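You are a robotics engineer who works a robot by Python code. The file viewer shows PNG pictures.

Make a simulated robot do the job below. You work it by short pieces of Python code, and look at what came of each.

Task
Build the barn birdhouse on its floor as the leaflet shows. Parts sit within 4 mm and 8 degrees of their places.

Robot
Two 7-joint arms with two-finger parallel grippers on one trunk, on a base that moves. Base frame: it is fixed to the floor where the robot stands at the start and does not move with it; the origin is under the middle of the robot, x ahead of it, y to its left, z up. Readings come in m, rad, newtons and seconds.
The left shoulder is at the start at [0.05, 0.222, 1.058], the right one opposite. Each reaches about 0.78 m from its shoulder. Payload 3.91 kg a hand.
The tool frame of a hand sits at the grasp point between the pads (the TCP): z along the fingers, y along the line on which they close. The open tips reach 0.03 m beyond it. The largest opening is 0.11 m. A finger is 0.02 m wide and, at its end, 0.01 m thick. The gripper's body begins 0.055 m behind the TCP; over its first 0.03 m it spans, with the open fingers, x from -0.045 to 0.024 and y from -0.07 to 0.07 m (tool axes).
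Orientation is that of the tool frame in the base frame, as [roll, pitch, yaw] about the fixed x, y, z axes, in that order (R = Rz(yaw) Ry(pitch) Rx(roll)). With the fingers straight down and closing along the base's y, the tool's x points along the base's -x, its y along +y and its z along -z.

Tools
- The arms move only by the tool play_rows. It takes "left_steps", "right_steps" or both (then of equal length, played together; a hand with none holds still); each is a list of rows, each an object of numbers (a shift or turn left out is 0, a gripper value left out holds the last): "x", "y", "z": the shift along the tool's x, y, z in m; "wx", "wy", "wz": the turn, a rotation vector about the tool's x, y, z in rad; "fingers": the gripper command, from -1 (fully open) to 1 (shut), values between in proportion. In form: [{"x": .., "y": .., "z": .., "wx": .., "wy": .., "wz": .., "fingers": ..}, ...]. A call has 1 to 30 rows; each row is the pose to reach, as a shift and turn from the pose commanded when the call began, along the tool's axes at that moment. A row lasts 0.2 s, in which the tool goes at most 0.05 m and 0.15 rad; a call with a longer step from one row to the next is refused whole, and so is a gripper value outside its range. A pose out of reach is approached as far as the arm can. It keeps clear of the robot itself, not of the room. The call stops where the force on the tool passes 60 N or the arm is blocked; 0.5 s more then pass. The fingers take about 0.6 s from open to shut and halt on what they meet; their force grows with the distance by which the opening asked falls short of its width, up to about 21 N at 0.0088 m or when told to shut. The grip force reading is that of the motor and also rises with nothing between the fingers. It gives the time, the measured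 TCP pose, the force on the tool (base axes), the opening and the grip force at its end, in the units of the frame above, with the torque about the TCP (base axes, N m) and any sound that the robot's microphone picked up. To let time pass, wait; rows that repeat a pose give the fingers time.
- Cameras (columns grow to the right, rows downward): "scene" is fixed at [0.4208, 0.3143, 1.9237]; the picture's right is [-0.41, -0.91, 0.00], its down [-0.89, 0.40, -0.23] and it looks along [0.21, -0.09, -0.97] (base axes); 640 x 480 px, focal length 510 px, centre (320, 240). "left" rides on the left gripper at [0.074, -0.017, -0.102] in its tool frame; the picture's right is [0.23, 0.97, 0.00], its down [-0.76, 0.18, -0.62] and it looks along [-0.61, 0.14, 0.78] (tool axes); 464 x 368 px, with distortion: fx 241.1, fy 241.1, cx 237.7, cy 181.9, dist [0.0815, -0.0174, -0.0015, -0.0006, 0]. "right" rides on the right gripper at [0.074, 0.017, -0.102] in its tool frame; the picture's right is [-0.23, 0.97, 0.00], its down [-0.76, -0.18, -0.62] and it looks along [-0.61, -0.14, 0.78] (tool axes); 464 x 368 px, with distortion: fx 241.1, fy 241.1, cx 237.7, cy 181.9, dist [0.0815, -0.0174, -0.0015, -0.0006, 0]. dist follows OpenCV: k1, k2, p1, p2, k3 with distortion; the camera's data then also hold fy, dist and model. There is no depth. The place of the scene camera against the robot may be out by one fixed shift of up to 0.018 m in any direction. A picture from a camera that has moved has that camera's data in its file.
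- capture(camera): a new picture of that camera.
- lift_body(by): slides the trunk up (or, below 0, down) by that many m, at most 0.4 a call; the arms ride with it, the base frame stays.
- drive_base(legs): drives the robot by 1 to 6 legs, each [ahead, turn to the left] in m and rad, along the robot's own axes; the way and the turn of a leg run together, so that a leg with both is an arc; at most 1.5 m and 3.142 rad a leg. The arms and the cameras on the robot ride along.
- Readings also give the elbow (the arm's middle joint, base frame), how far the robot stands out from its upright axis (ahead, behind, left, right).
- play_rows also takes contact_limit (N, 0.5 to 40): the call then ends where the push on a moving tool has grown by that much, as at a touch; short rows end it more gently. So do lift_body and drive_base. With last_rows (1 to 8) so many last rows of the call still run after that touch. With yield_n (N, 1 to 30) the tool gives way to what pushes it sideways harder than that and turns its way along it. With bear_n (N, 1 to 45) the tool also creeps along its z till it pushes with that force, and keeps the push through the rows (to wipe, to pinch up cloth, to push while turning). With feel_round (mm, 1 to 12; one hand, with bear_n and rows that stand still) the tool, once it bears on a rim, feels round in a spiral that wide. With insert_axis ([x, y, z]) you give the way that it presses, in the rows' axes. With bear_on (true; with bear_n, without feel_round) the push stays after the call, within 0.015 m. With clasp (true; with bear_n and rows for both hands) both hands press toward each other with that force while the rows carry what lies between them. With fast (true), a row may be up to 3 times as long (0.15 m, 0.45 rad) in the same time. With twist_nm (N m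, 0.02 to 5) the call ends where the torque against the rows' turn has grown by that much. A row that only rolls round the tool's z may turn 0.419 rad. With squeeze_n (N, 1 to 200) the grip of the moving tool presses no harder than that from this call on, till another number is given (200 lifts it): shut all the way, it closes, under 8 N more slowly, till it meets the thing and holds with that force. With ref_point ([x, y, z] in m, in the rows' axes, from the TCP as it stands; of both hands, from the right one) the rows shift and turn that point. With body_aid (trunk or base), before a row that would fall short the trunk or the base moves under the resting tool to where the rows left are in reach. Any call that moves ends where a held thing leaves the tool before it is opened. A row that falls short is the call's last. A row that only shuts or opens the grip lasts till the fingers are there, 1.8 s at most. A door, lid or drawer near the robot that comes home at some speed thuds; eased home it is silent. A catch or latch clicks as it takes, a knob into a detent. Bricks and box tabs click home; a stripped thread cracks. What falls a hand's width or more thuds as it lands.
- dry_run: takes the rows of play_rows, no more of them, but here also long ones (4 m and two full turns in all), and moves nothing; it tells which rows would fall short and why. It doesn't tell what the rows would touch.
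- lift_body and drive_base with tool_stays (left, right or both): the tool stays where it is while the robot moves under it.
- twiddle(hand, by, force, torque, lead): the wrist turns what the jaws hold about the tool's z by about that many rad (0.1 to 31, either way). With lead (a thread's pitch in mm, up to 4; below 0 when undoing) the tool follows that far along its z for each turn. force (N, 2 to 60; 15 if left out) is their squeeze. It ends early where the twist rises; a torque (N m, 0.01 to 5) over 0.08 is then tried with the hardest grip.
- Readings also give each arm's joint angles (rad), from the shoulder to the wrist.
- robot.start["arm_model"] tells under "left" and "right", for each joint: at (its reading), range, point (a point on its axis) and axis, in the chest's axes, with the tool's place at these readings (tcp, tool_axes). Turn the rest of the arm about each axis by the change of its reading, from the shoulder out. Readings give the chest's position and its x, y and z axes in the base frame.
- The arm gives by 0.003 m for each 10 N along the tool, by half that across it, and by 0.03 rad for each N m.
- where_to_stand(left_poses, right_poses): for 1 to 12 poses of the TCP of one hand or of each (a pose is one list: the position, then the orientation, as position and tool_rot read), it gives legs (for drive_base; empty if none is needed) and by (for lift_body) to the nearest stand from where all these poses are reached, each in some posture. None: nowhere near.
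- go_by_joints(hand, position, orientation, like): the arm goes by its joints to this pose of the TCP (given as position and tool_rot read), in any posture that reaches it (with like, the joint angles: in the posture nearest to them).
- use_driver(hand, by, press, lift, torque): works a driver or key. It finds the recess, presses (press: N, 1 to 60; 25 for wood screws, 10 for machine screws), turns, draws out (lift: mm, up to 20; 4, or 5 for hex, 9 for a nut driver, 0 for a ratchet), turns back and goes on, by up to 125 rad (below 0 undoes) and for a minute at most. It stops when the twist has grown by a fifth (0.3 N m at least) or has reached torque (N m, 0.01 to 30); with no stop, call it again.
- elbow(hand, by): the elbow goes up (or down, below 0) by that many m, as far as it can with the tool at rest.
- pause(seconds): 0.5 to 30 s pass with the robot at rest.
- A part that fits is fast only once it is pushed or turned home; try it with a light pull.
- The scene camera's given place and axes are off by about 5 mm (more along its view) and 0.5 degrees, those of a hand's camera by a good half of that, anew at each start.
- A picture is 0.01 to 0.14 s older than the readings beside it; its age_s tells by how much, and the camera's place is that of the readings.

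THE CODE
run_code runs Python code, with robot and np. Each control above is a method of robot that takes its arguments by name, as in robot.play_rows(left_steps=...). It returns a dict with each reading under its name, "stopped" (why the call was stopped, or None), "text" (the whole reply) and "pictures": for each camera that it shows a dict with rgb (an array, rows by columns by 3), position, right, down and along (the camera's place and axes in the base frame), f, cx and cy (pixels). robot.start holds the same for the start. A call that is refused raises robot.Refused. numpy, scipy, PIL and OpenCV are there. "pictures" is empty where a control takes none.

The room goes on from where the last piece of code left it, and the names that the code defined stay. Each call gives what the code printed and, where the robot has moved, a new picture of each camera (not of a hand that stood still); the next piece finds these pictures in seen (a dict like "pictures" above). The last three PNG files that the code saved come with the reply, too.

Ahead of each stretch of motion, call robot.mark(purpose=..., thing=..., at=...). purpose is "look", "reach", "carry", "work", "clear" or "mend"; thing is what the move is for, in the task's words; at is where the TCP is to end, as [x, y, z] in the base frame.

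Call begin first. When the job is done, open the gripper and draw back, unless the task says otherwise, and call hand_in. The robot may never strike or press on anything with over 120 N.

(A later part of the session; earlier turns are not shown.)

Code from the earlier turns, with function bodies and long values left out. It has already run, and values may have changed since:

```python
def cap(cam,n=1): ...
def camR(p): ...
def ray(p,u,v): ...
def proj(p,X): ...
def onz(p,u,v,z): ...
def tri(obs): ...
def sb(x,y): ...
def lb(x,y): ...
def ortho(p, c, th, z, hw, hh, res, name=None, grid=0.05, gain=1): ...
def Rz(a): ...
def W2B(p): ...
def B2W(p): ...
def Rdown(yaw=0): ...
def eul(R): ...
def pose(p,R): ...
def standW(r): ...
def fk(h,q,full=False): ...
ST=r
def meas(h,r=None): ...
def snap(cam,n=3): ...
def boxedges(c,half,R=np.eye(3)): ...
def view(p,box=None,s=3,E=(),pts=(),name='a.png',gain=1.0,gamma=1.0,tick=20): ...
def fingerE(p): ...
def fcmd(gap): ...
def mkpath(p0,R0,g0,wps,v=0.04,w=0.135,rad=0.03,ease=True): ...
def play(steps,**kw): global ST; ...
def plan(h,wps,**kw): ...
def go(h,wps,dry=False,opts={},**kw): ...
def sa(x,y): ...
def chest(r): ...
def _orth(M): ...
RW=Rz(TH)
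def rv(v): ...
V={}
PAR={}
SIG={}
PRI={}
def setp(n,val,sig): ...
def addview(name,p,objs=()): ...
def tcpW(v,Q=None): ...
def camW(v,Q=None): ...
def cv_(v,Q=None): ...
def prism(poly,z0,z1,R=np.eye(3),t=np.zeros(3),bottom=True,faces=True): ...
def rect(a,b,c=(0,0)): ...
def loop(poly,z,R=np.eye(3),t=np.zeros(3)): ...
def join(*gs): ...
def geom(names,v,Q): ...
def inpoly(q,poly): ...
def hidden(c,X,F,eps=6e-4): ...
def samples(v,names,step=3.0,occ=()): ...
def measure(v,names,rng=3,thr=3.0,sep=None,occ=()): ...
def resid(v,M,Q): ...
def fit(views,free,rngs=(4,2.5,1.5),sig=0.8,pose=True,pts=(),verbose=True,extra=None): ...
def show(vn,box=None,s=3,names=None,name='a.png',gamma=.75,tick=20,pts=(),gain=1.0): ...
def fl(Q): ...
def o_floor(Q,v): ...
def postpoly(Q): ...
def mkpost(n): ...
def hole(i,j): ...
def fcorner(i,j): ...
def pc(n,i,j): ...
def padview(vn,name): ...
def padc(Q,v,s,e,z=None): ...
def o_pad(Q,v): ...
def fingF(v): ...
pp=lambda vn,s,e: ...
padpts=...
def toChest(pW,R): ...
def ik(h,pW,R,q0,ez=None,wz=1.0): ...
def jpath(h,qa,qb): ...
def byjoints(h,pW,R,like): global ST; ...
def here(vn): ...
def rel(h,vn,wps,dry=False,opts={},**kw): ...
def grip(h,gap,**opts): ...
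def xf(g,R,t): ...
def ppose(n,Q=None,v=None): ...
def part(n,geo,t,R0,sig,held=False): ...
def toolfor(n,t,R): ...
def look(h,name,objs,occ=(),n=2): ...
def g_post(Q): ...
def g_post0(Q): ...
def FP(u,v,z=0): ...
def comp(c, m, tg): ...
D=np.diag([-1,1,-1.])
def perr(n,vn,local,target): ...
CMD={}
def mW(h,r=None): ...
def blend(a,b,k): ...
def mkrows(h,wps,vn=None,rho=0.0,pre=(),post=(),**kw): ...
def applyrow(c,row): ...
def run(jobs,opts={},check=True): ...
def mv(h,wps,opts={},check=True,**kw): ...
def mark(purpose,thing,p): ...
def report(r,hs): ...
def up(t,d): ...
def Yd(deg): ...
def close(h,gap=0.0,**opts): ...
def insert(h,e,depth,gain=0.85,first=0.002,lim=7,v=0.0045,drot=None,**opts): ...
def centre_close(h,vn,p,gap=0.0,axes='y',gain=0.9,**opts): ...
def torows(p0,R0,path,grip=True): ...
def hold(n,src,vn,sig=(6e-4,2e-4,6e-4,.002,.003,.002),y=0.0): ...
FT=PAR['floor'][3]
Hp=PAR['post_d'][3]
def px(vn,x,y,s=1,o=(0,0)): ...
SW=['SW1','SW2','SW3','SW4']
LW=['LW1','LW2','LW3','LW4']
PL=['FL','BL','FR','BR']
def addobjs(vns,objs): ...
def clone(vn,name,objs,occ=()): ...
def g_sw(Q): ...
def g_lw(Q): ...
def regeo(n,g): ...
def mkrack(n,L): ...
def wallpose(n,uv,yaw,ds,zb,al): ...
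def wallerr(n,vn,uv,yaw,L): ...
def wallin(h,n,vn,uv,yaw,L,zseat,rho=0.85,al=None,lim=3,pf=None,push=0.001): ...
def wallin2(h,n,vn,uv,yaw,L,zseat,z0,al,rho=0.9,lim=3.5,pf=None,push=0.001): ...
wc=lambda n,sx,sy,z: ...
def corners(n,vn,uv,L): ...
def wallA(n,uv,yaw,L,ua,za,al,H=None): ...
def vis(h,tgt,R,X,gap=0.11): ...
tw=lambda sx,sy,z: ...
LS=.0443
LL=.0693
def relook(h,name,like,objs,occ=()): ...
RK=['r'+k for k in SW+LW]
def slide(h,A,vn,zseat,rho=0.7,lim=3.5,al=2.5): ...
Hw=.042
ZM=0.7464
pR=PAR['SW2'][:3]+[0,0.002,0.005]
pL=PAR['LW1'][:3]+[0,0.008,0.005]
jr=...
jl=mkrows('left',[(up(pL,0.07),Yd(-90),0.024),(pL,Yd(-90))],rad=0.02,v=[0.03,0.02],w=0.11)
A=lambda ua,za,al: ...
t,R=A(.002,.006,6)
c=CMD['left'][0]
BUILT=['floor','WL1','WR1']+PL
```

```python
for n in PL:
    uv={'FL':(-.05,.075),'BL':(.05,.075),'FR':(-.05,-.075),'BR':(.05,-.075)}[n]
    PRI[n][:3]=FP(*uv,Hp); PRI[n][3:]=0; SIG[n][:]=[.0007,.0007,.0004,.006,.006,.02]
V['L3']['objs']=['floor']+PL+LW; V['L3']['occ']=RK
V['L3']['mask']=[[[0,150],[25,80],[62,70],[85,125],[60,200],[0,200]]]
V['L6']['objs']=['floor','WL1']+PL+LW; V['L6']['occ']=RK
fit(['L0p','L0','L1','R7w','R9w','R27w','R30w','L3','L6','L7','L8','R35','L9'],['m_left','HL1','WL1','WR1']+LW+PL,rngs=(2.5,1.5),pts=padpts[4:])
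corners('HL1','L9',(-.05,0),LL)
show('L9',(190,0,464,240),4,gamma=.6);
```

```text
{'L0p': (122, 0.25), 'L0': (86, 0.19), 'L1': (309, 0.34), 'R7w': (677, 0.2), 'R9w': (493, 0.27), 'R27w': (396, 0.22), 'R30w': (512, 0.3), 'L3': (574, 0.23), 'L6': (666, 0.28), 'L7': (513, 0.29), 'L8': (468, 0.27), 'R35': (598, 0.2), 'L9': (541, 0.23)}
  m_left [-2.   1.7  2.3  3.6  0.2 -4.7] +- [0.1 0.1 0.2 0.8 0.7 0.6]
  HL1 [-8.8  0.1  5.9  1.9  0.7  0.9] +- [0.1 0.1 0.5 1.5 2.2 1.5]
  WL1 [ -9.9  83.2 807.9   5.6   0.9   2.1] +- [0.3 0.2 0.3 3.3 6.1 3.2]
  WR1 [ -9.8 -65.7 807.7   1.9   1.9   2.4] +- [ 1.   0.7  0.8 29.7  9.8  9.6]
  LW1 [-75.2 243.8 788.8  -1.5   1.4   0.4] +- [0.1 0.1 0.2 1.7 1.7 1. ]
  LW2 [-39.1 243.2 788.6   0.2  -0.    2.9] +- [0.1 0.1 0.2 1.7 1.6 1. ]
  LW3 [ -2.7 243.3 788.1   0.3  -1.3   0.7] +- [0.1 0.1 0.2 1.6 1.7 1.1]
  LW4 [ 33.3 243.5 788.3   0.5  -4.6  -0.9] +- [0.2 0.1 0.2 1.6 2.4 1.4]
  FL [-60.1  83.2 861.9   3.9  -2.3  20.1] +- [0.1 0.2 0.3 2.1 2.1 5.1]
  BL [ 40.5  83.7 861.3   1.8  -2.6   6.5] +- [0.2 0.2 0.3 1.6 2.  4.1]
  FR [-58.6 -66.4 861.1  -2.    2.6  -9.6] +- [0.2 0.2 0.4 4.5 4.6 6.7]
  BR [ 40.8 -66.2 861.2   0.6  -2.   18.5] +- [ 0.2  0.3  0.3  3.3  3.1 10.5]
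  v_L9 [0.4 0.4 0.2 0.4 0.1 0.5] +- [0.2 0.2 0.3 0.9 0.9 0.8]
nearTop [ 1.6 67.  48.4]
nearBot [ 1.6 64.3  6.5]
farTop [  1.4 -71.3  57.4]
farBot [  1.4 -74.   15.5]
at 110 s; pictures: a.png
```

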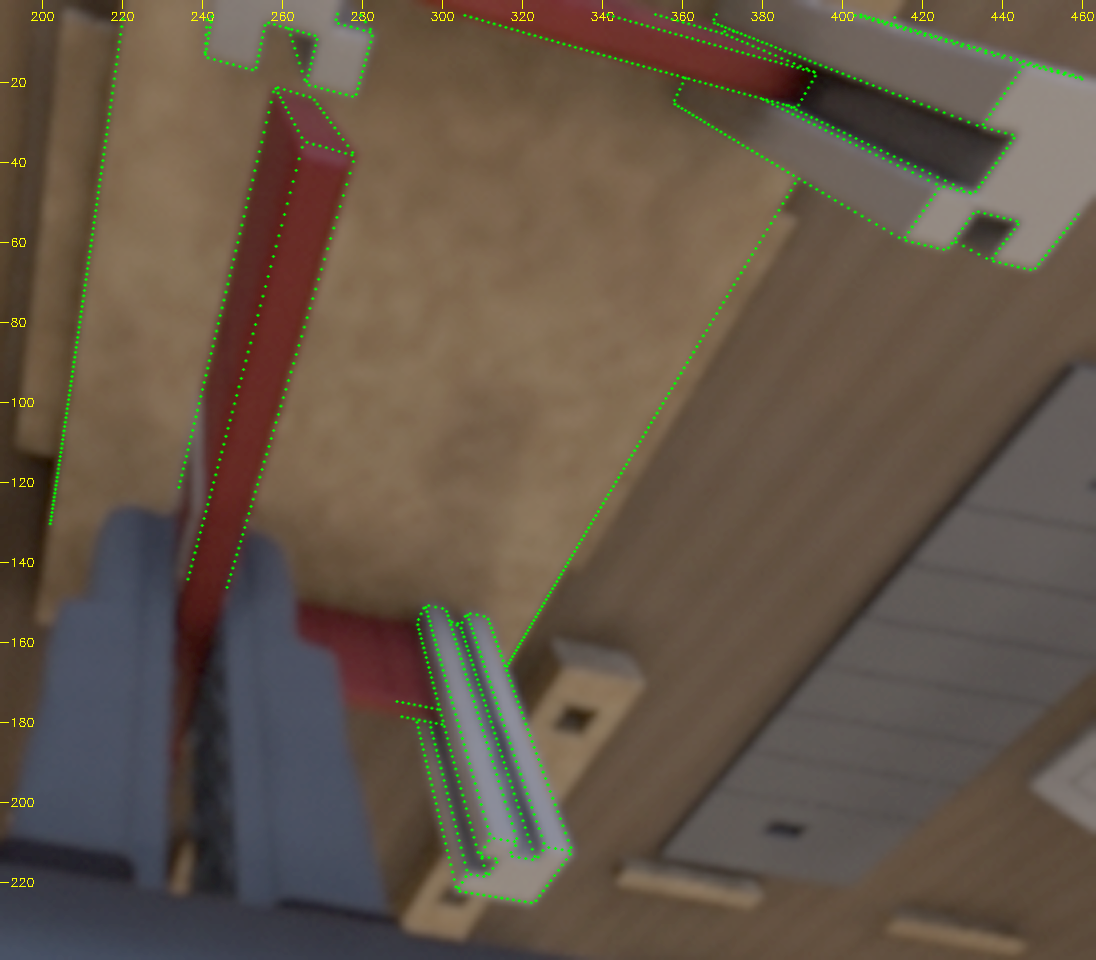

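```python
def dip(h,A,vn,rho=0.7,push=.002):
    return mv(h,[A(.0015,.003,6),A(.0015,-.004,6),A(-push,-.0045,6)],vn=vn,rho=rho,rad=0,v=[.002,.003,.0015],ease=False,opts=dict(contact_limit=3))
dip('left',A,'L9')
look('left','L10',BUILT+['HL1'],n=3); fit(['L10'],['FL'],rngs=(3,1.5)); corners('HL1','L10',(-.05,0),LL)
show('L10',(220,0,320,80),8,gamma=.6);
```

```text
left t 111.5 W [-62.3  24.3 909.3] yaw -89.8 F [-1.1  0.3  0. ] gap 0.0054 20.9 q [ 1.75  0.46 -1.65  1.93  1.73 -1.44 -0.1 ]
   err [-1.2 -0.9  0.7] [-1.7  0.2  0.8] rows 7
{'L10': (635, 0.34)}
  FL [-60.3  84.3 861.1   1.2  -2.8   0.7] +- [0.1 0.4 0.4 5.9 3.5 9.6]
  v_L10 [ 1.2  0.1 -0.8 -0.2  0.1 -0.4] +- [0.1 0.1 0.1 0.7 0.8 0.7]
nearTop [-0.9 75.6 37.4]
nearBot [-0.9 72.5 -4.5]
farTop [ -0.7 -62.6  47.6]
farBot [ -0.7 -65.7   5.7]
at 112 s; pictures: scene, left, a.png
```

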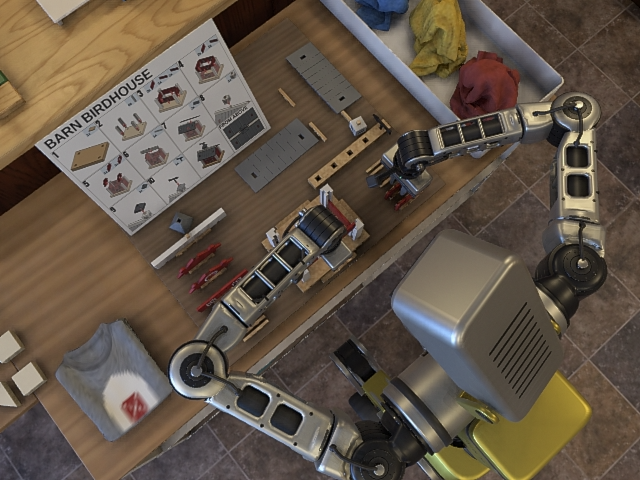

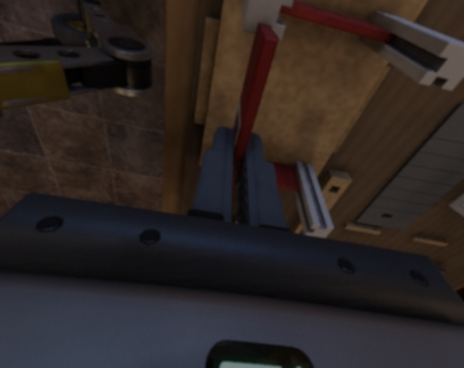

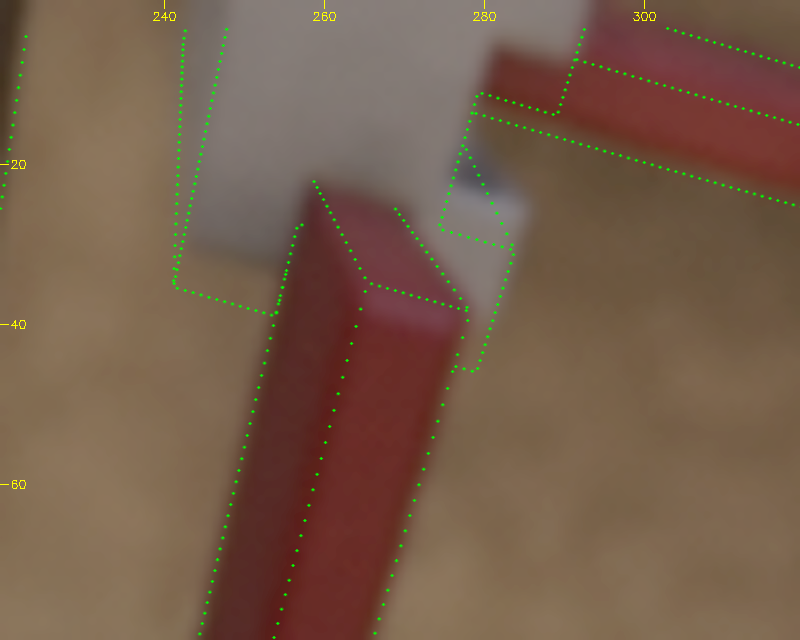

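```python
def slide(h,A,vn,zseat,rho=0.7,lim=3.5,push=.0015):
    w=[A(-push,-.006,4.5),A(-push,-.011,1),A(0,-.02,0),A(0,-Hp+zseat+.007,0),A(0,-Hp+zseat-.004,0)]
    return mv(h,w,vn=vn,rho=rho,rad=0,v=[.002,.003,.004,.012,.003],w=.015,ease=False,opts=dict(contact_limit=lim))
slide('left',A,'L10',0)
PAR['FL']=PRI['FL'].copy()
look('left','L11',BUILT+['HL1'],n=3); fit(['L11'],[],rngs=(3,1.5)); corners('HL1','L11',(-.05,0),LL)
show('L11',(130,0,464,240),3,gamma=.6);
```

```text
left t 117.0 W [-60.4  16.2 814.9] yaw -89.9 F [0.4 0.5 0.3] gap 0.0054 20.9 q [ 1.59  0.36 -1.8   1.86  1.52 -1.35 -0.06]
  !! ["stopped in row 17 (left hand): the force on the tool changed by as much as was asked; the commanded pose now lies on the row's line, as far along as the tool got"]
   err [-0.2 -1.8  0. ] [-0.8 -0.7 -0. ] rows 17
{'L11': (432, 0.25)}
  v_L11 [ 0.5  0.2 -2.2  0.2 -1.4 -0.2] +- [0.  0.  0.1 0.6 0.4 0.6]
nearTop [  0.   68.3 -54.1]
nearBot [  0.1  68.3 -96.1]
farTop [  0.1 -70.3 -54.2]
farBot [  0.2 -70.3 -96.2]
at 117 s; pictures: scene, left, a.png
```

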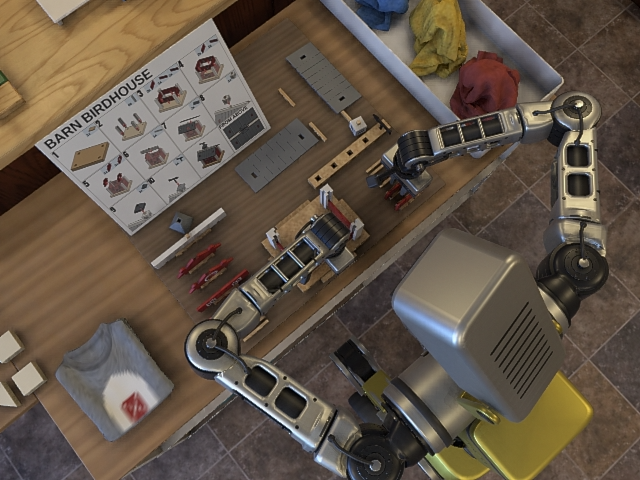

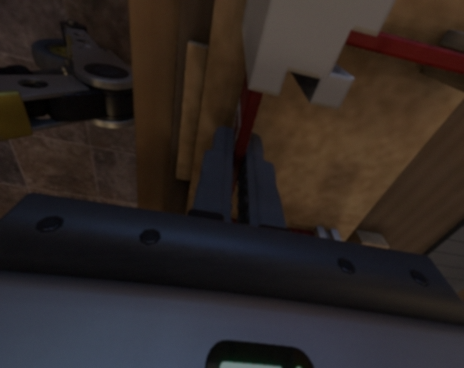

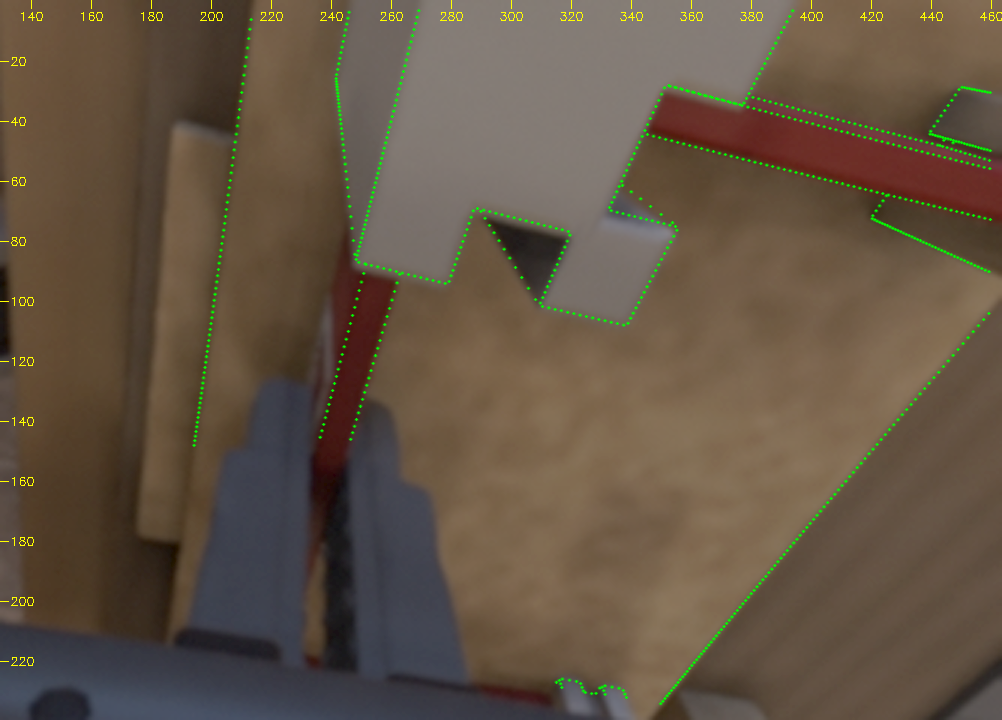

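```python
part('WF1',g_lw,FP(-.05,0,Hw),Rz(FT),[.001,.001,.001,.01,.03,.01]); BUILT=['floor','WL1','WR1','WF1']+PL
NV=[100]
def see(h,objs,occ=(),free=(),rngs=(4,2,1.5),verbose=False):
    NV[0]+=1; n=h[0].upper()+str(NV[0]); look(h,n,objs,occ,n=3 if h=='left' else 2); fit([n],list(free),rngs=rngs,verbose=verbose); return n
def objres(vn,n,rng=3):
    M=measure(V[vn],[n],rng,occ=[o for o in V[vn]['objs'] if o!=n]+list(V[vn].get('occ',())))
    return (0,9.) if M is None or len(M['si'])==0 else (len(M['si']),round(float(np.median(abs(resid(V[vn],M,PAR)))),2))
def fetch(h,src,others,off,thing,zsafe=0.905,yaw0=None,yaw=-90):
    c=CMD[h]; p=PAR[src][:3]+off; mark('reach',thing,p)
    w=[(np.array([c[0][0],c[0][1],zsafe]),RW@c[1]),(np.array([p[0],p[1],zsafe]),Yd(yaw)),(p,Yd(yaw))]
    if yaw0 is not None: w=[w[0],(np.array([p[0],p[1]+0.04*np.sign(c[0][1]-p[1]),zsafe]),Yd(yaw+0.28*(yaw0-yaw))),(up(p,0.05),Yd(yaw)),w[2]]
    mv(h,w,pre=[(None,None,0.024)],rad=0.03 if yaw0 is None else 0.018,v=[0.035,0.045,0.03] if yaw0 is None else [.035,.045,.04,.025])
    n=see(h,others+[src],RK); e=(here(n)[0]-p)*1000; print('at part',e.round(1),objres(n,src)); assert abs(e).max()<5
    return n,p
def grab(h,n,p,src,others,held):
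    centre_close(h,n,p); assert 0.0035<ST[h+'_finger_gap']<0.007
    n=see(h,others,RK+[src],rngs=(3,1.5)) if others else see(h,[src],RK,rngs=(3,1.5))
    hold(held,src,n); V[n]['objs']=others+[held]; V[n]['occ']=RK; fit([n],[held],rngs=(2.5,1.5),verbose=False,pose=bool(others)); print(held,(PAR[held]*1000).round(1),objres(n,held))
def carry_long(held,uv,thing,zseat):
    A=lambda ua,za,al:wallA(held,uv,0,LL,ua,za,al*4/6)
    t,R=A(.001,.006,6); c=CMD['left'][0]; mark('carry',thing,A(0,-Hp+zseat,0)[0])
    mv('left',[(np.array([c[0],c[1],t[2]+0.022]),Yd(-90)),(up(t,0.022),R),(t,R)],rad=[0.045,0.02],v=[0.035,0.045,0.01])
    n=see('left',BUILT+[held]); corners(held,n,uv,LL); print(objres(n,held),objres(n,'floor')); return A,n
n,p=fetch('left','LW2',LW[2:],[0,0.008,0.005],'plain long wall')
grab('left',n,p,'LW2',LW[2:],'HL2')
A,n=carry_long('HL2',(.05,0),'plain long wall',0)
show(n,(60,0,400,240),3.5,gamma=.6);
```

```text
left t 120.3 W [-40.6 250.5 792.5] yaw -90.0 F [-0.3  0.3  0.3] gap 0.0243 0.0 q [ 1.5   1.07 -1.79  1.97  1.42 -1.32 -0.64]
   err [-1.5 -0.8 -1.1] [-2.  -2.6 -1.9] rows 13
at part [-2.  -0.5  0.2] (202, 0.73)
left t 121.0 W [-38.8 251.5 792.5] yaw -90.0 F [ 0.1 -0.8 -0.5] gap 0.0055 21.0 q [ 1.5   1.07 -1.79  1.96  1.43 -1.32 -0.65]
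   err [-1.5  0.3 -1.1] [-2.  -0.6 -1.9] rows 2
HL2 [-7.5  0.2  4.   1.1 -0.3  1.1] (121, 0.68)
left t 123.9 W [ 38.8  17.1 918.4] yaw -89.9 F [ 0.2 -0.8 -0.4] gap 0.0055 20.8 q [ 1.69  0.33 -1.61  1.48  1.71 -1.51 -0.42]
   err [-1.  -1.5  1.1] [-1.8  2.6 -0.2] rows 13
nearTop [-1.  68.9 46.2]
nearBot [-1.  65.9  4.4]
farTop [ -0.8 -69.3  56.1]
farBot [ -0.9 -72.3  14.2]
(123, 0.48) (58, 1.39)
at 124 s; pictures: scene, left, a.png
```

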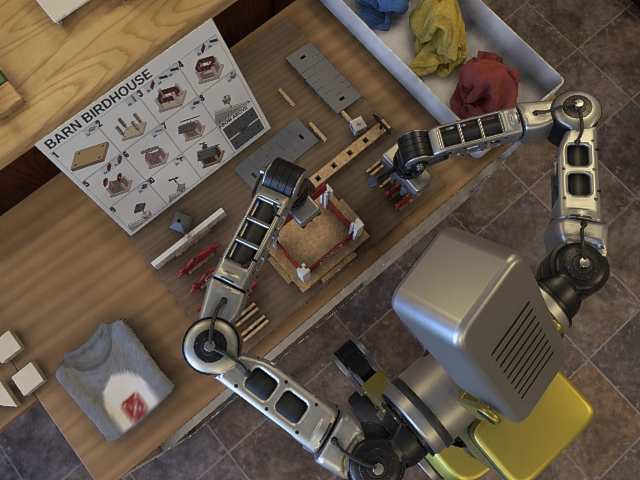

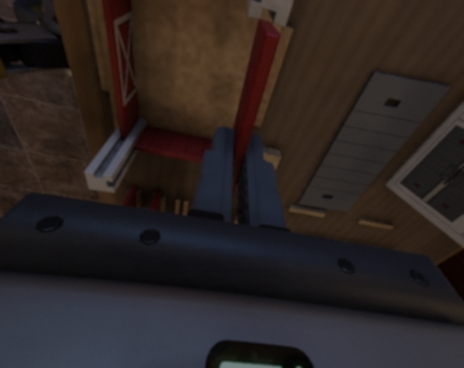

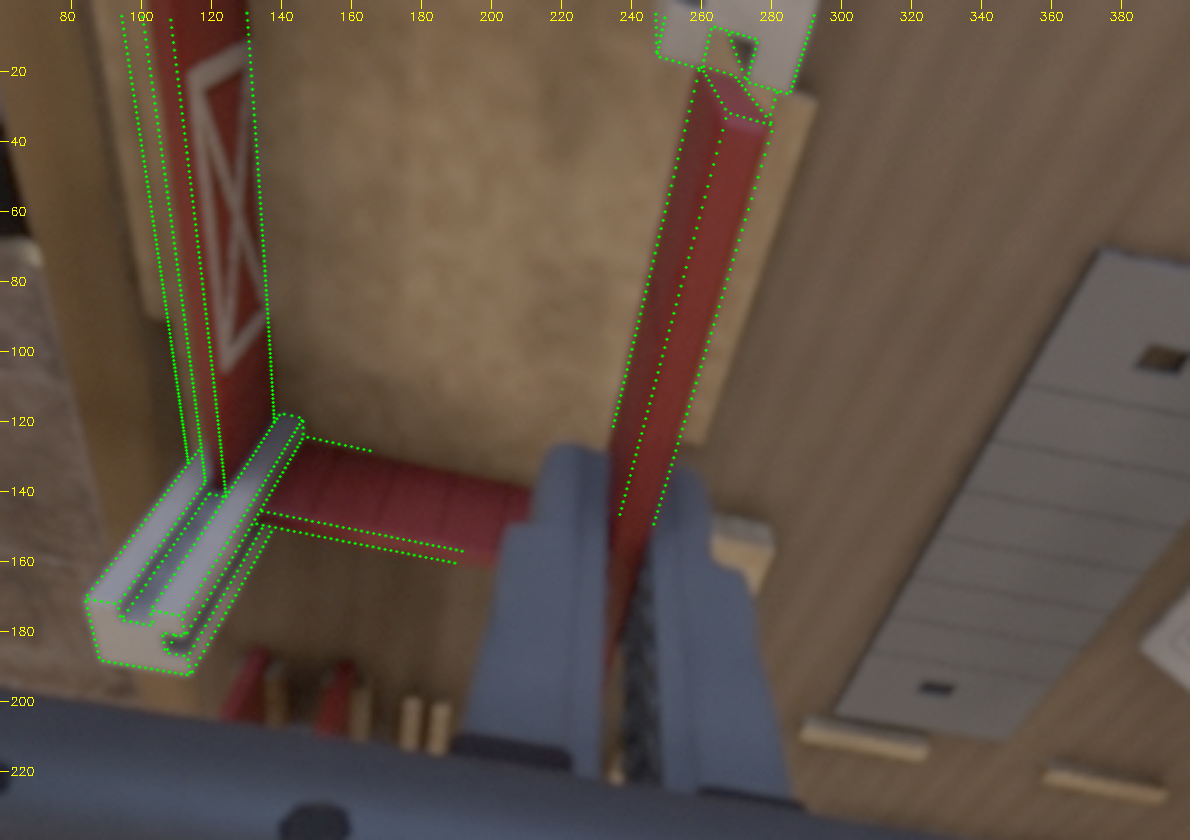

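```python
def cor(held,vn,uv,yaw,L):
    R_,t_=ppose(held,PAR,V[vn]); Rr=Rz(FT+np.radians(yaw)); H=PAR['wall_d'][3]
    return [Rr.T@(t_+R_@np.array([0,s*L,-H])-FP(*uv,Hp))*1000 for s in(1,-1)]
def put(h,held,A,n,uv,yaw,L,zseat,nearpost,rho=0.65):
    r=dip(h,A,n,rho=rho,push=.0016)
    n=see(h,[o for o in BUILT if o!=nearpost]+[held],[nearpost],rngs=(3,1.5)); a,b=cor(held,n,uv,yaw,L); res=objres(n,held); print('dip',a.round(1),b.round(1),res)
    if r['stopped'] or abs(b[0])>1.3 or not(0.8<b[1]+L*1000<4.3) or not(-7.5<a[2]<-2) or b[2]<2 or res[1]>0.9:
        print('CHECK'); return n,False
    r=slide(h,A,n,zseat)
    n=see(h,BUILT+[held],rngs=(3,1.5)); a,b=cor(held,n,uv,yaw,L); print('end',a.round(1),b.round(1),objres(n,held),'seat',-Hp*1000+zseat*1000)
    return n,abs(a[2]+Hp*1000-zseat*1000)<2.5
n,ok=put('left','HL2',A,n,(.05,0),0,LL,0,'BL'); print(ok)
```

```text
left t 125.3 W [ 40.8  21.1 906.5] yaw -89.9 F [ 0.2  0.1 -0.1] gap 0.0055 21.1 q [ 1.67  0.34 -1.62  1.48  1.7  -1.49 -0.43]
   err [ 0.4 -1.6 -1.3] [-2.7  1.4 -0.1] rows 6
dip [ 1.3 69.8 -5.3] [  1.5 -68.4   4.6] (121, 0.49)
CHECK
False
at 125 s; pictures: scene, left
```

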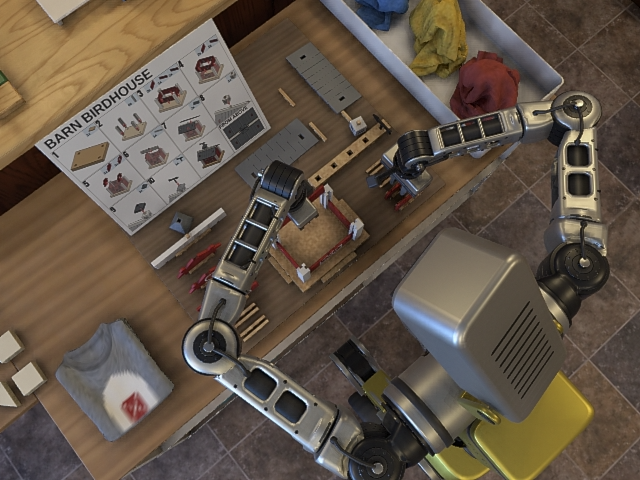

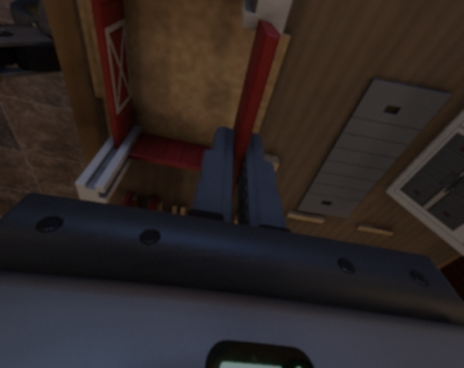

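```python
V[n]['objs']+=['BL']; V[n]['occ']=[]
fit([n],['BL'],rngs=(3,1.5)); print(cor('HL2',n,(.05,0),0,LL))
print({k:((PAR[k][:3]-PRI[k][:3])*1000).round(1) for k in PL})
show(n,(60,0,320,210),5,gamma=.6);
```

```text
{'L104': (470, 0.56)}
  BL [ 40.6  84.  861.1  -0.1  -0.2   1.4] +- [ 0.3  0.3  0.4  6.   6.  11.2]
  v_L104 [ 0.3 -0.7 -1.4  0.9  0.5  2. ] +- [0.2 0.3 0.3 0.9 0.9 0.8]
[array([ 1.2272, 69.627 , -5.5556]), array([  1.4086, -68.6193,   4.3381])]
{'FL': array([0., 0., 0.]), 'BL': array([0.6, 0.3, 0. ]), 'FR': array([ 1.3, -0. , -0. ]), 'BR': array([0.7, 0.1, 0.1])}
at 125 s; pictures: a.png
```

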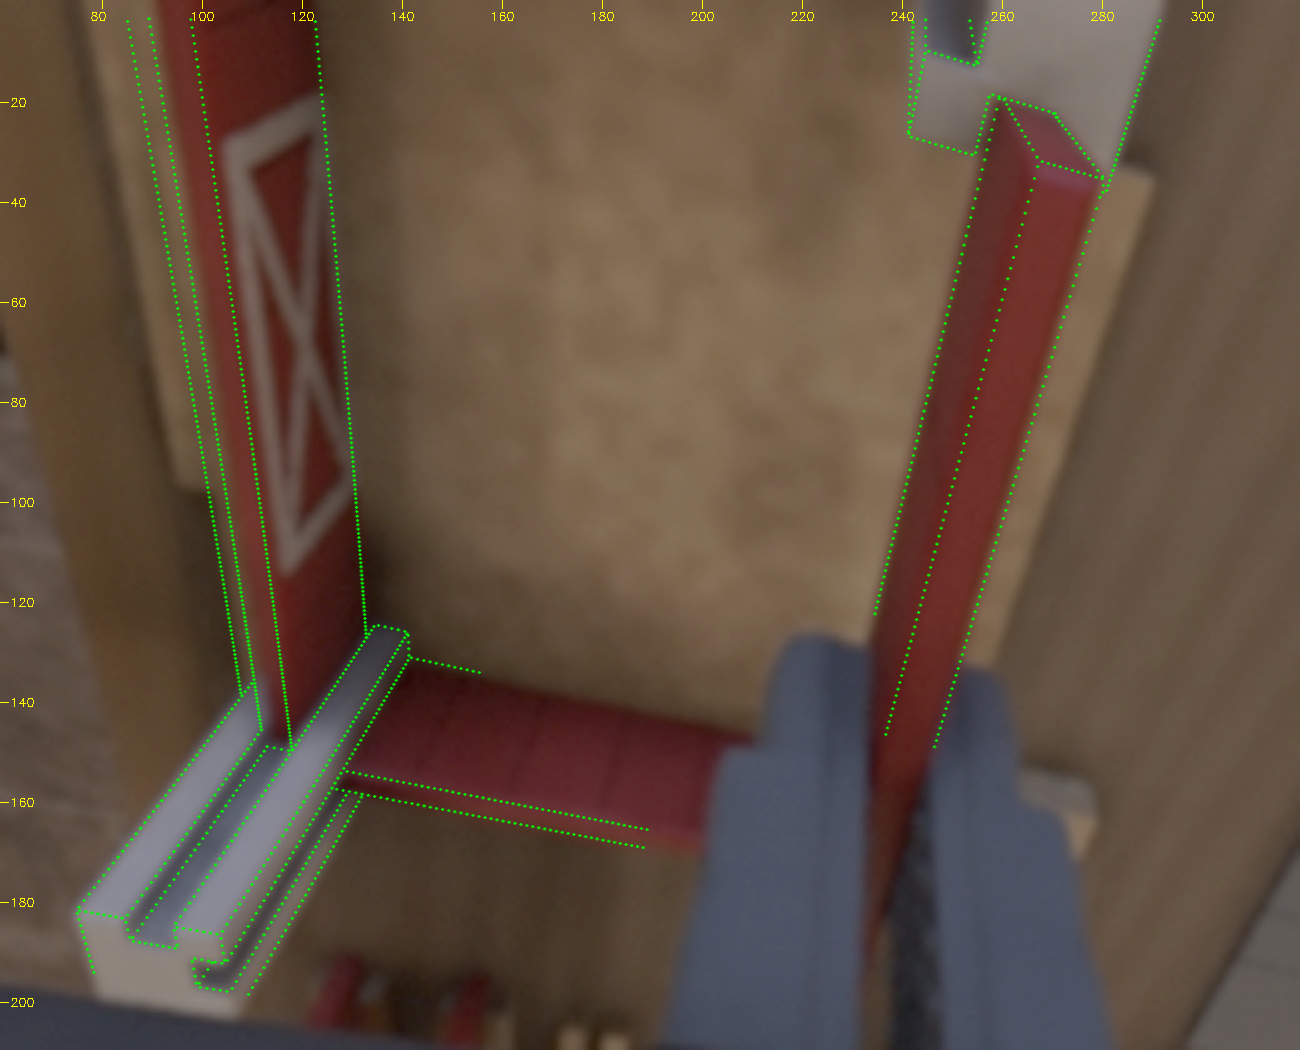

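```python
slide('left',A,n,0,rho=0.6,push=.0018)
n=see('left',BUILT+['HL2'],rngs=(3,1.5)); print(cor('HL2',n,(.05,0),0,LL),objres(n,'HL2'))
```

```text
left t 130.7 W [ 39.8  16.8 813.7] yaw -89.9 F [0.7 0.6 1.3] gap 0.0055 21.0 q [ 1.54  0.27 -1.74  1.43  1.57 -1.38 -0.41]
  !! ["stopped in row 16 (left hand): the force on the tool changed by as much as was asked; the commanded pose now lies on the row's line, as far along as the tool got"]
   err [ 0.3 -1.2  0.1] [-3.1  0.7 -0.3] rows 16
[array([  0.0791,  70.1933, -93.5026]), array([ -0.1889, -68.4058, -93.0633])] (59, 0.83)
at 131 s; pictures: scene, left
```

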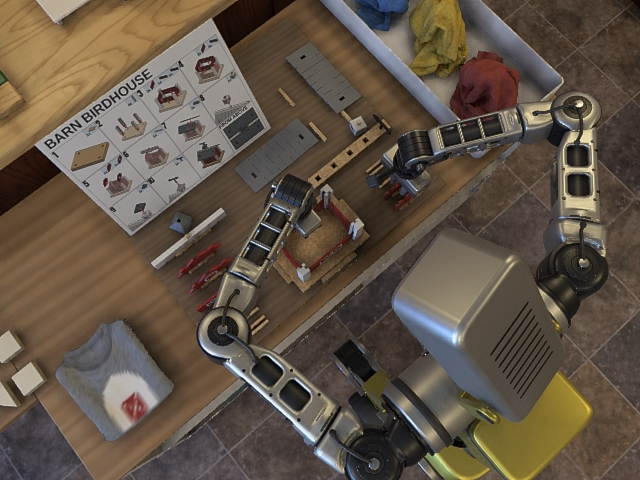

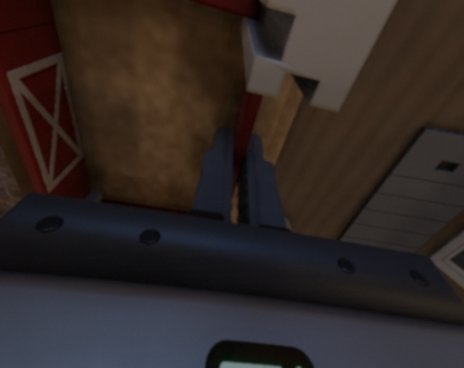

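```python
part('WB1',g_lw,FP(.05,0,Hw),Rz(FT),[.001,.001,.001,.01,.03,.01]); BUILT=['floor','WL1','WR1','WF1','WB1']+PL
for k in PL: PAR[k]=PRI[k].copy()
n,p=fetch('left','LW3',LW[3:],[0,0.008,0.005],'window wall')
grab('left',n,p,'LW3',LW[3:],'HL3')
A,n=carry_long('HL3',(-.05,0),'window wall',Hw)
fit([n],['WF1','WB1','WL1','WR1','FL','BL','BR'],rngs=(2,1.5)); print(cor('HL3',n,(-.05,0),0,LL))
show(n,(180,0,464,240),3.5,gamma=.6);
```

```text
left t 134.2 W [  0.1 250.9 793.7] yaw -89.9 F [-0.5 -1.4 -0.3] gap 0.0243 0.1 q [ 1.48  0.98 -1.76  1.8   1.46 -1.32 -0.73]
   err [ 2.8 -0.4  0.6] [-3.  -1.6  0.1] rows 14
at part [ 1.7 -0.4 -1.2] (193, 0.7)
left t 134.9 W [ -3.9 251.6 793.1] yaw -89.9 F [ 0.9 -0.7  0.5] gap 0.0054 21.1 q [ 1.48  0.99 -1.76  1.81  1.46 -1.32 -0.73]
   err [ 0.3  0.4 -0. ] [-3.  -3.6  0.1] rows 2
HL3 [-7.6  0.2  4.7  1.8 -0.7  1. ] (107, 0.75)
left t 137.9 W [-59.9  19.6 916.7] yaw -89.9 F [ 0.4 -0.1 -0.2] gap 0.0054 21.0 q [ 1.71  0.44 -1.61  1.91  1.7  -1.48 -0.1 ]
   err [ 0.3  1.  -1.2] [-0.5  3.3 -0.2] rows 13
nearTop [ 0.9 71.4 46.4]
nearBot [ 0.7 68.5  4.5]
farTop [  0.6 -66.9  56. ]
farBot [  0.4 -69.8  14.1]
(123, 0.55) (62, 0.3)
{'L108': (620, 0.28)}
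  WF1 [-59.9   8.6 808.3   0.    0.    0. ] +- [ 1.  1.  1. 10. 30. 10.]
  WB1 [ 40.4   9.3 807.7   2.4  28.4   1. ] +- [ 0.5  0.7  0.8  8.3 28.1  5.4]
  WL1 [-10.8  83.5 807.9   9.4   1.9   0.2] +- [0.6 0.3 0.9 4.7 9.8 3.2]
  WR1 [ -9.8 -66.2 808.1   7.3   0.3   0.5] +- [ 1.   0.8  0.9 22.5  9.9  9.8]
  FL [-60.4  83.6 861.1   0.1   0.5  10. ] +- [0.2 0.3 0.4 4.9 5.4 8. ]
  BL [ 40.   84.2 861.3  -4.4  -3.3   4. ] +- [0.3 0.3 0.3 2.  3.3 5.3]
  BR [ 40.6 -66.3 861.5   4.3  -6.2  20.2] +- [ 0.3  0.5  0.3  4.4  3.5 12.9]
  v_L108 [ 0.9 -0.8 -0.5  0.  -0.  -0.7] +- [0.2 0.3 0.3 0.9 0.9 0.9]
[array([ 0.462 , 68.6484,  4.9706]), array([  0.3836, -69.6167,  14.6002])]
at 138 s; pictures: scene, left, a.png
```

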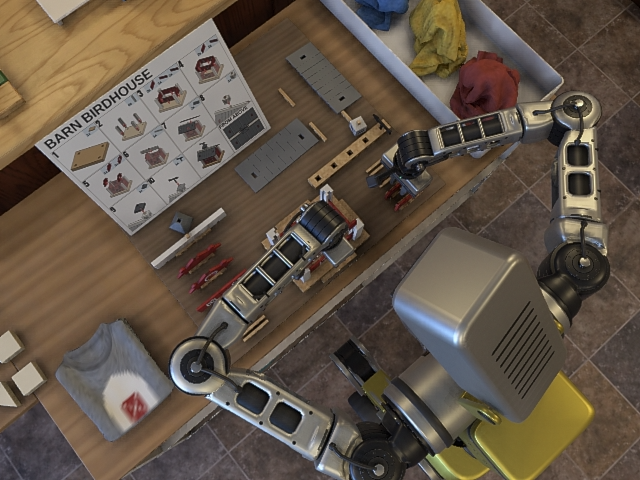

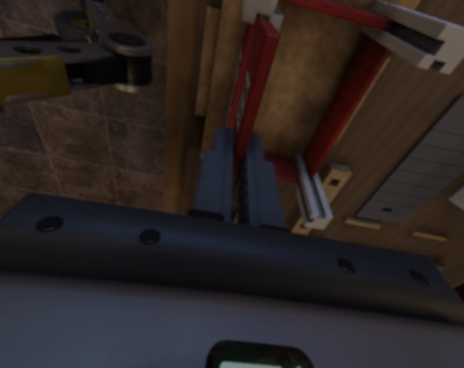

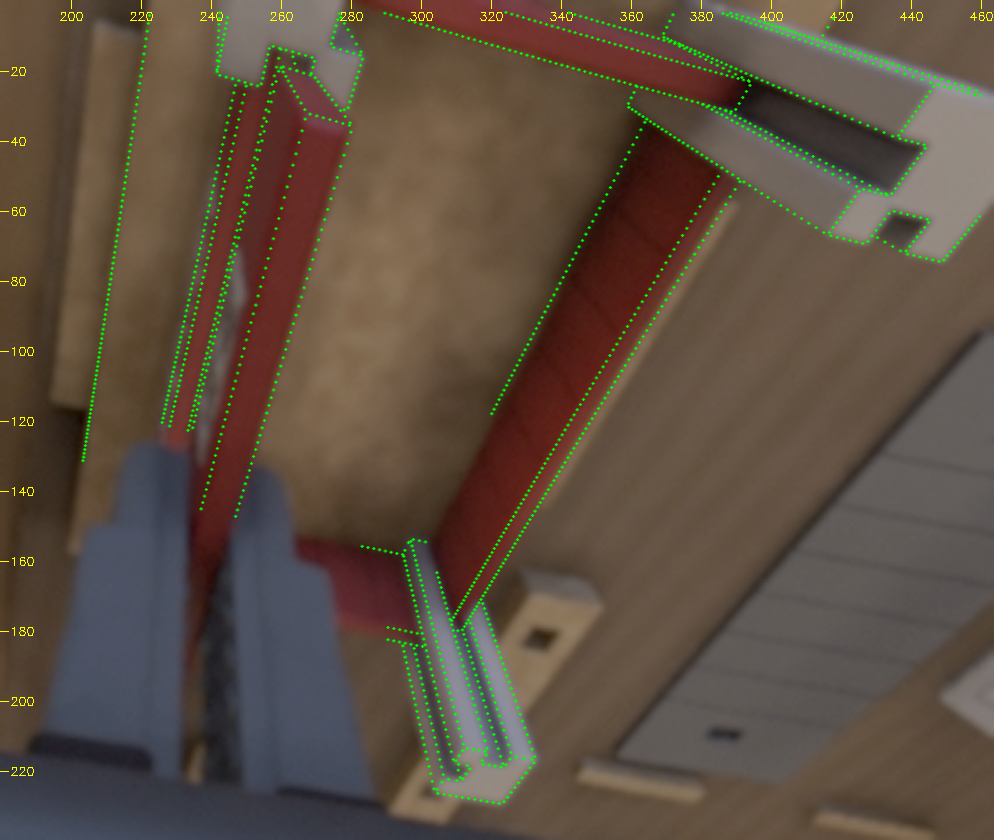

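```python
n,ok=put('left','HL3',A,n,(-.05,0),0,LL,Hw,'FL',rho=0.5); print(ok)
```

```text
left t 139.5 W [-61.2  20.8 907.1] yaw -89.8 F [ 0.9 -0.5 -0.8] gap 0.0054 21.0 q [ 1.69  0.45 -1.62  1.93  1.68 -1.46 -0.09]
   err [-0.8 -0.3 -0.9] [-3.3 -2.1  0.9] rows 6
dip [-0.3 69.8 -5.1] [ -0.4 -68.4   5.2] (120, 0.56)
left t 143.2 W [-59.   14.9 854.3] yaw -89.9 F [-0.2  0.7  1.3] gap 0.0054 21.3 q [ 1.61  0.38 -1.71  1.88  1.57 -1.44 -0.07]
  !! ["stopped in row 13 (left hand): the force on the tool changed by as much as was asked; the commanded pose now lies on the row's line, as far along as the tool got"]
   err [ 1.1 -2.  -0.1] [-2.5 -1.9 -0.5] rows 13
end [  0.4  69.3 -53. ] [  0.4 -69.3 -53.2] (96, 0.75) seat -52.816508177251606
True
at 143 s; pictures: scene, left
```

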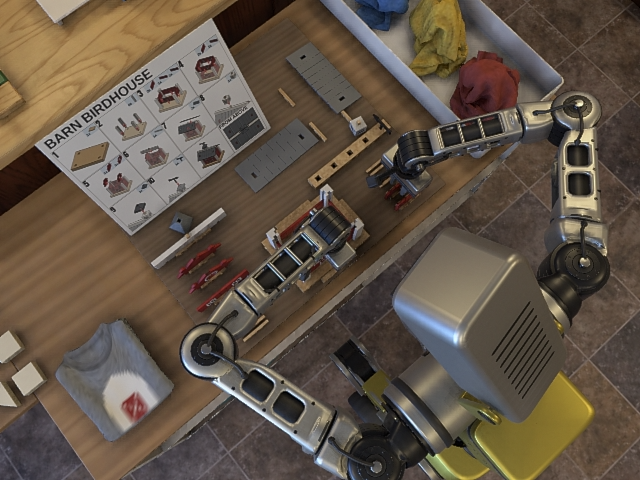

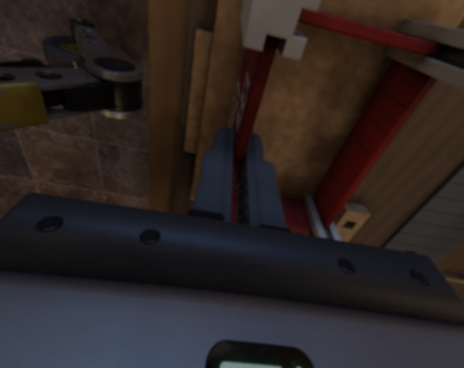

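```python
part('WF2',g_lw,FP(-.05,0,2*Hw),Rz(FT),[.001,.001,.001,.01,.03,.01]); BUILT=['floor','WL1','WR1','WF1','WB1','WF2']+PL
n,p=fetch('left','LW4',[],[0,0.008,0.005],'window wall'); nG1=n
grab('left',n,p,'LW4',[],'HL4')
A,n=carry_long('HL4',(.05,0),'window wall',Hw)
fit([n],['WF2','WR1','FR','BL'],rngs=(2,1.5)); print(cor('HL4',n,(.05,0),0,LL))
show(n,(60,0,320,210),4,gamma=.6);
show(nG1,(230,0,464,240),4,gamma=.6,name='b.png');
```

```text
left t 146.5 W [ 32.9 249.8 793.2] yaw -89.9 F [-0.3  0.6 -0.9] gap 0.0244 0.0 q [ 1.5   0.9  -1.76  1.65  1.5  -1.33 -0.8 ]
   err [-0.4 -1.8 -0.1] [-1.  -2.6  1.1] rows 13
at part [-0.9 -1.2  0.7] (199, 0.55)
left t 147.6 W [ 33.3 251.8 793.8] yaw -89.9 F [ 0.1 -0.7 -0.4] gap 0.0051 20.7 q [ 1.5   0.9  -1.76  1.65  1.51 -1.33 -0.81]
   err [-0.8  0.3  0.5] [-1.  -2.6  1.1] rows 2
HL4 [-7.9  0.2  5.2  1.1 -0.4  0.9] (109, 0.7)
left t 150.4 W [ 39.3  18.  918.9] yaw -90.0 F [-0.5 -0.1  0.1] gap 0.0051 21.2 q [ 1.67  0.33 -1.6   1.48  1.69 -1.52 -0.42]
   err [-0.6 -1.1  0.5] [-1.6 -0.5 -2.8] rows 12
nearTop [-0.4 70.3 48.1]
nearBot [-0.4 67.4  6.2]
farTop [ -0.6 -68.   57.7]
farBot [ -0.6 -70.9  15.8]
(111, 0.46) (1, 0.53)
{'L113': (667, 0.31)}
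  WF2 [-60.3   9.2 849.4   3.3  -2.8  -2.4] +- [0.4 0.8 0.7 8.2 4.  4.7]
  WR1 [ -9.8 -66.1 807.9 -11.7   3.4   5.2] +- [1.  0.7 0.8 7.4 8.7 7.5]
  FR [-60.3 -66.9 861.7   3.3   4.8   7.3] +- [ 0.2  0.5  0.3  4.   3.5 11. ]
  BL [ 39.4  84.2 861.1  -0.7   0.9  15.3] +- [0.2 0.4 0.4 5.5 5.3 8.7]
  v_L113 [ 0.2 -0.4 -0.7  0.1 -0.2  0.1] +- [0.1 0.4 0.3 1.  0.9 0.9]
[array([-0.7274, 67.2879,  5.7977]), array([ -1.0454, -70.9674,  15.5615])]
at 150 s; pictures: scene, left, a.png, b.png
```

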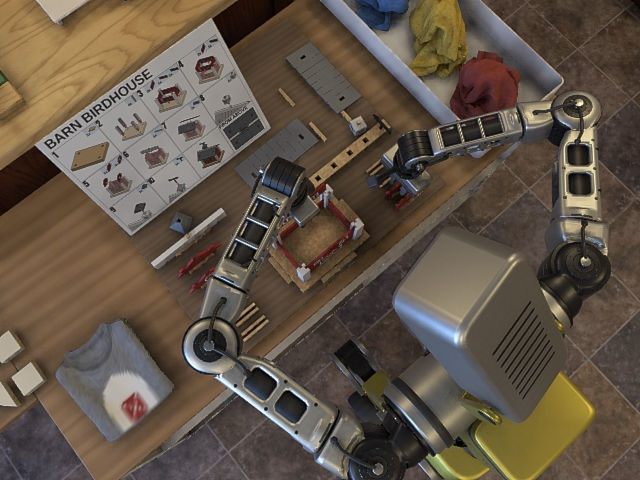

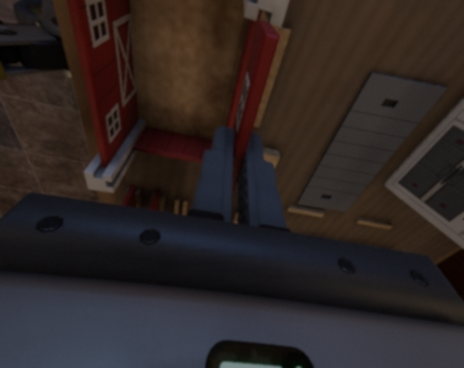

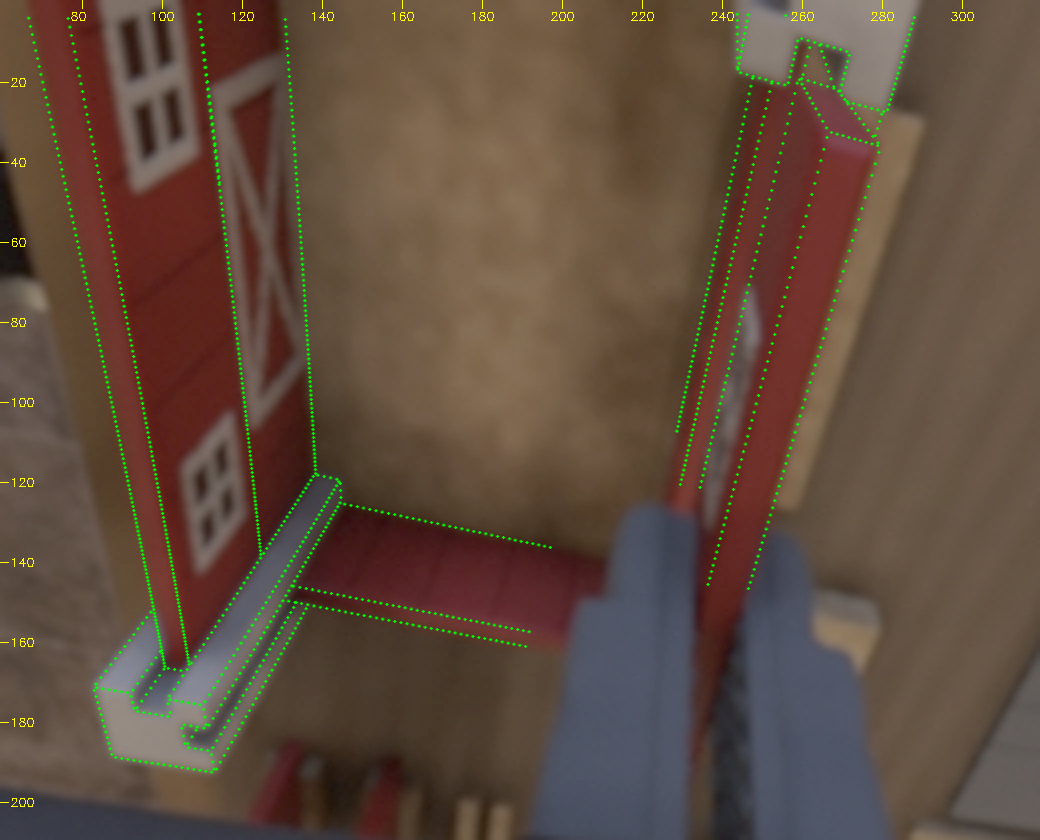

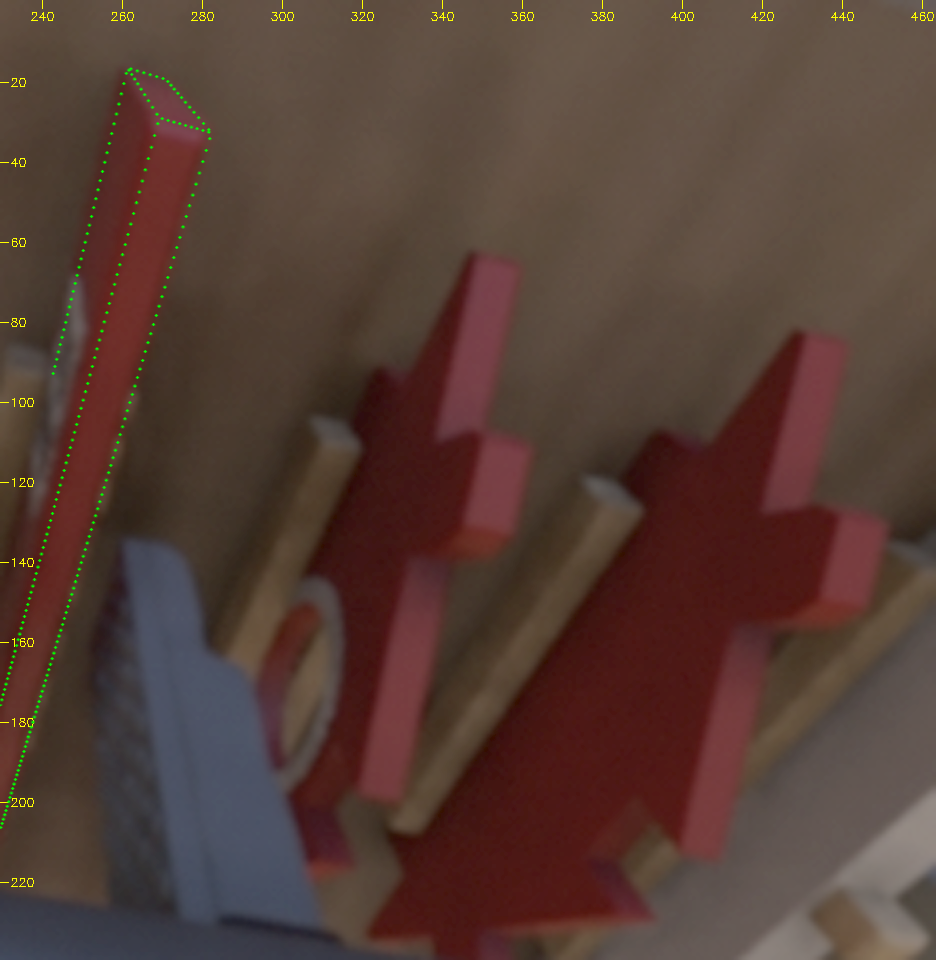

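```python
n,ok=put('left','HL4',A,n,(.05,0),0,LL,Hw,'BL',rho=0.3); print(ok)
```

```text
left t 151.9 W [ 39.5  22.5 906.4] yaw -90.0 F [-0.1  0.2 -0.6] gap 0.0051 21.1 q [ 1.65  0.34 -1.61  1.49  1.68 -1.5  -0.42]
   err [-0.6  0.6 -1.6] [-1.8 -0.4 -3.5] rows 6
dip [-0.5 71.7 -4.7] [ -0.8 -66.5   5. ] (113, 0.47)
left t 155.8 W [ 42.1  16.4 855.3] yaw -89.9 F [-0.5  0.2  1.7] gap 0.0051 21.5 q [ 1.6   0.28 -1.7   1.44  1.62 -1.45 -0.41]
  !! ["stopped in row 13 (left hand): the force on the tool changed by as much as was asked; the commanded pose now lies on the row's line, as far along as the tool got"]
   err [ 1.6  0.1 -0. ] [-5.4  2.5 -1.7] rows 13
end [  0.7  68.2 -53.4] [  0.3 -70.4 -52.7] (104, 0.82) seat -52.816508177251606
True
at 156 s; pictures: scene, left
```

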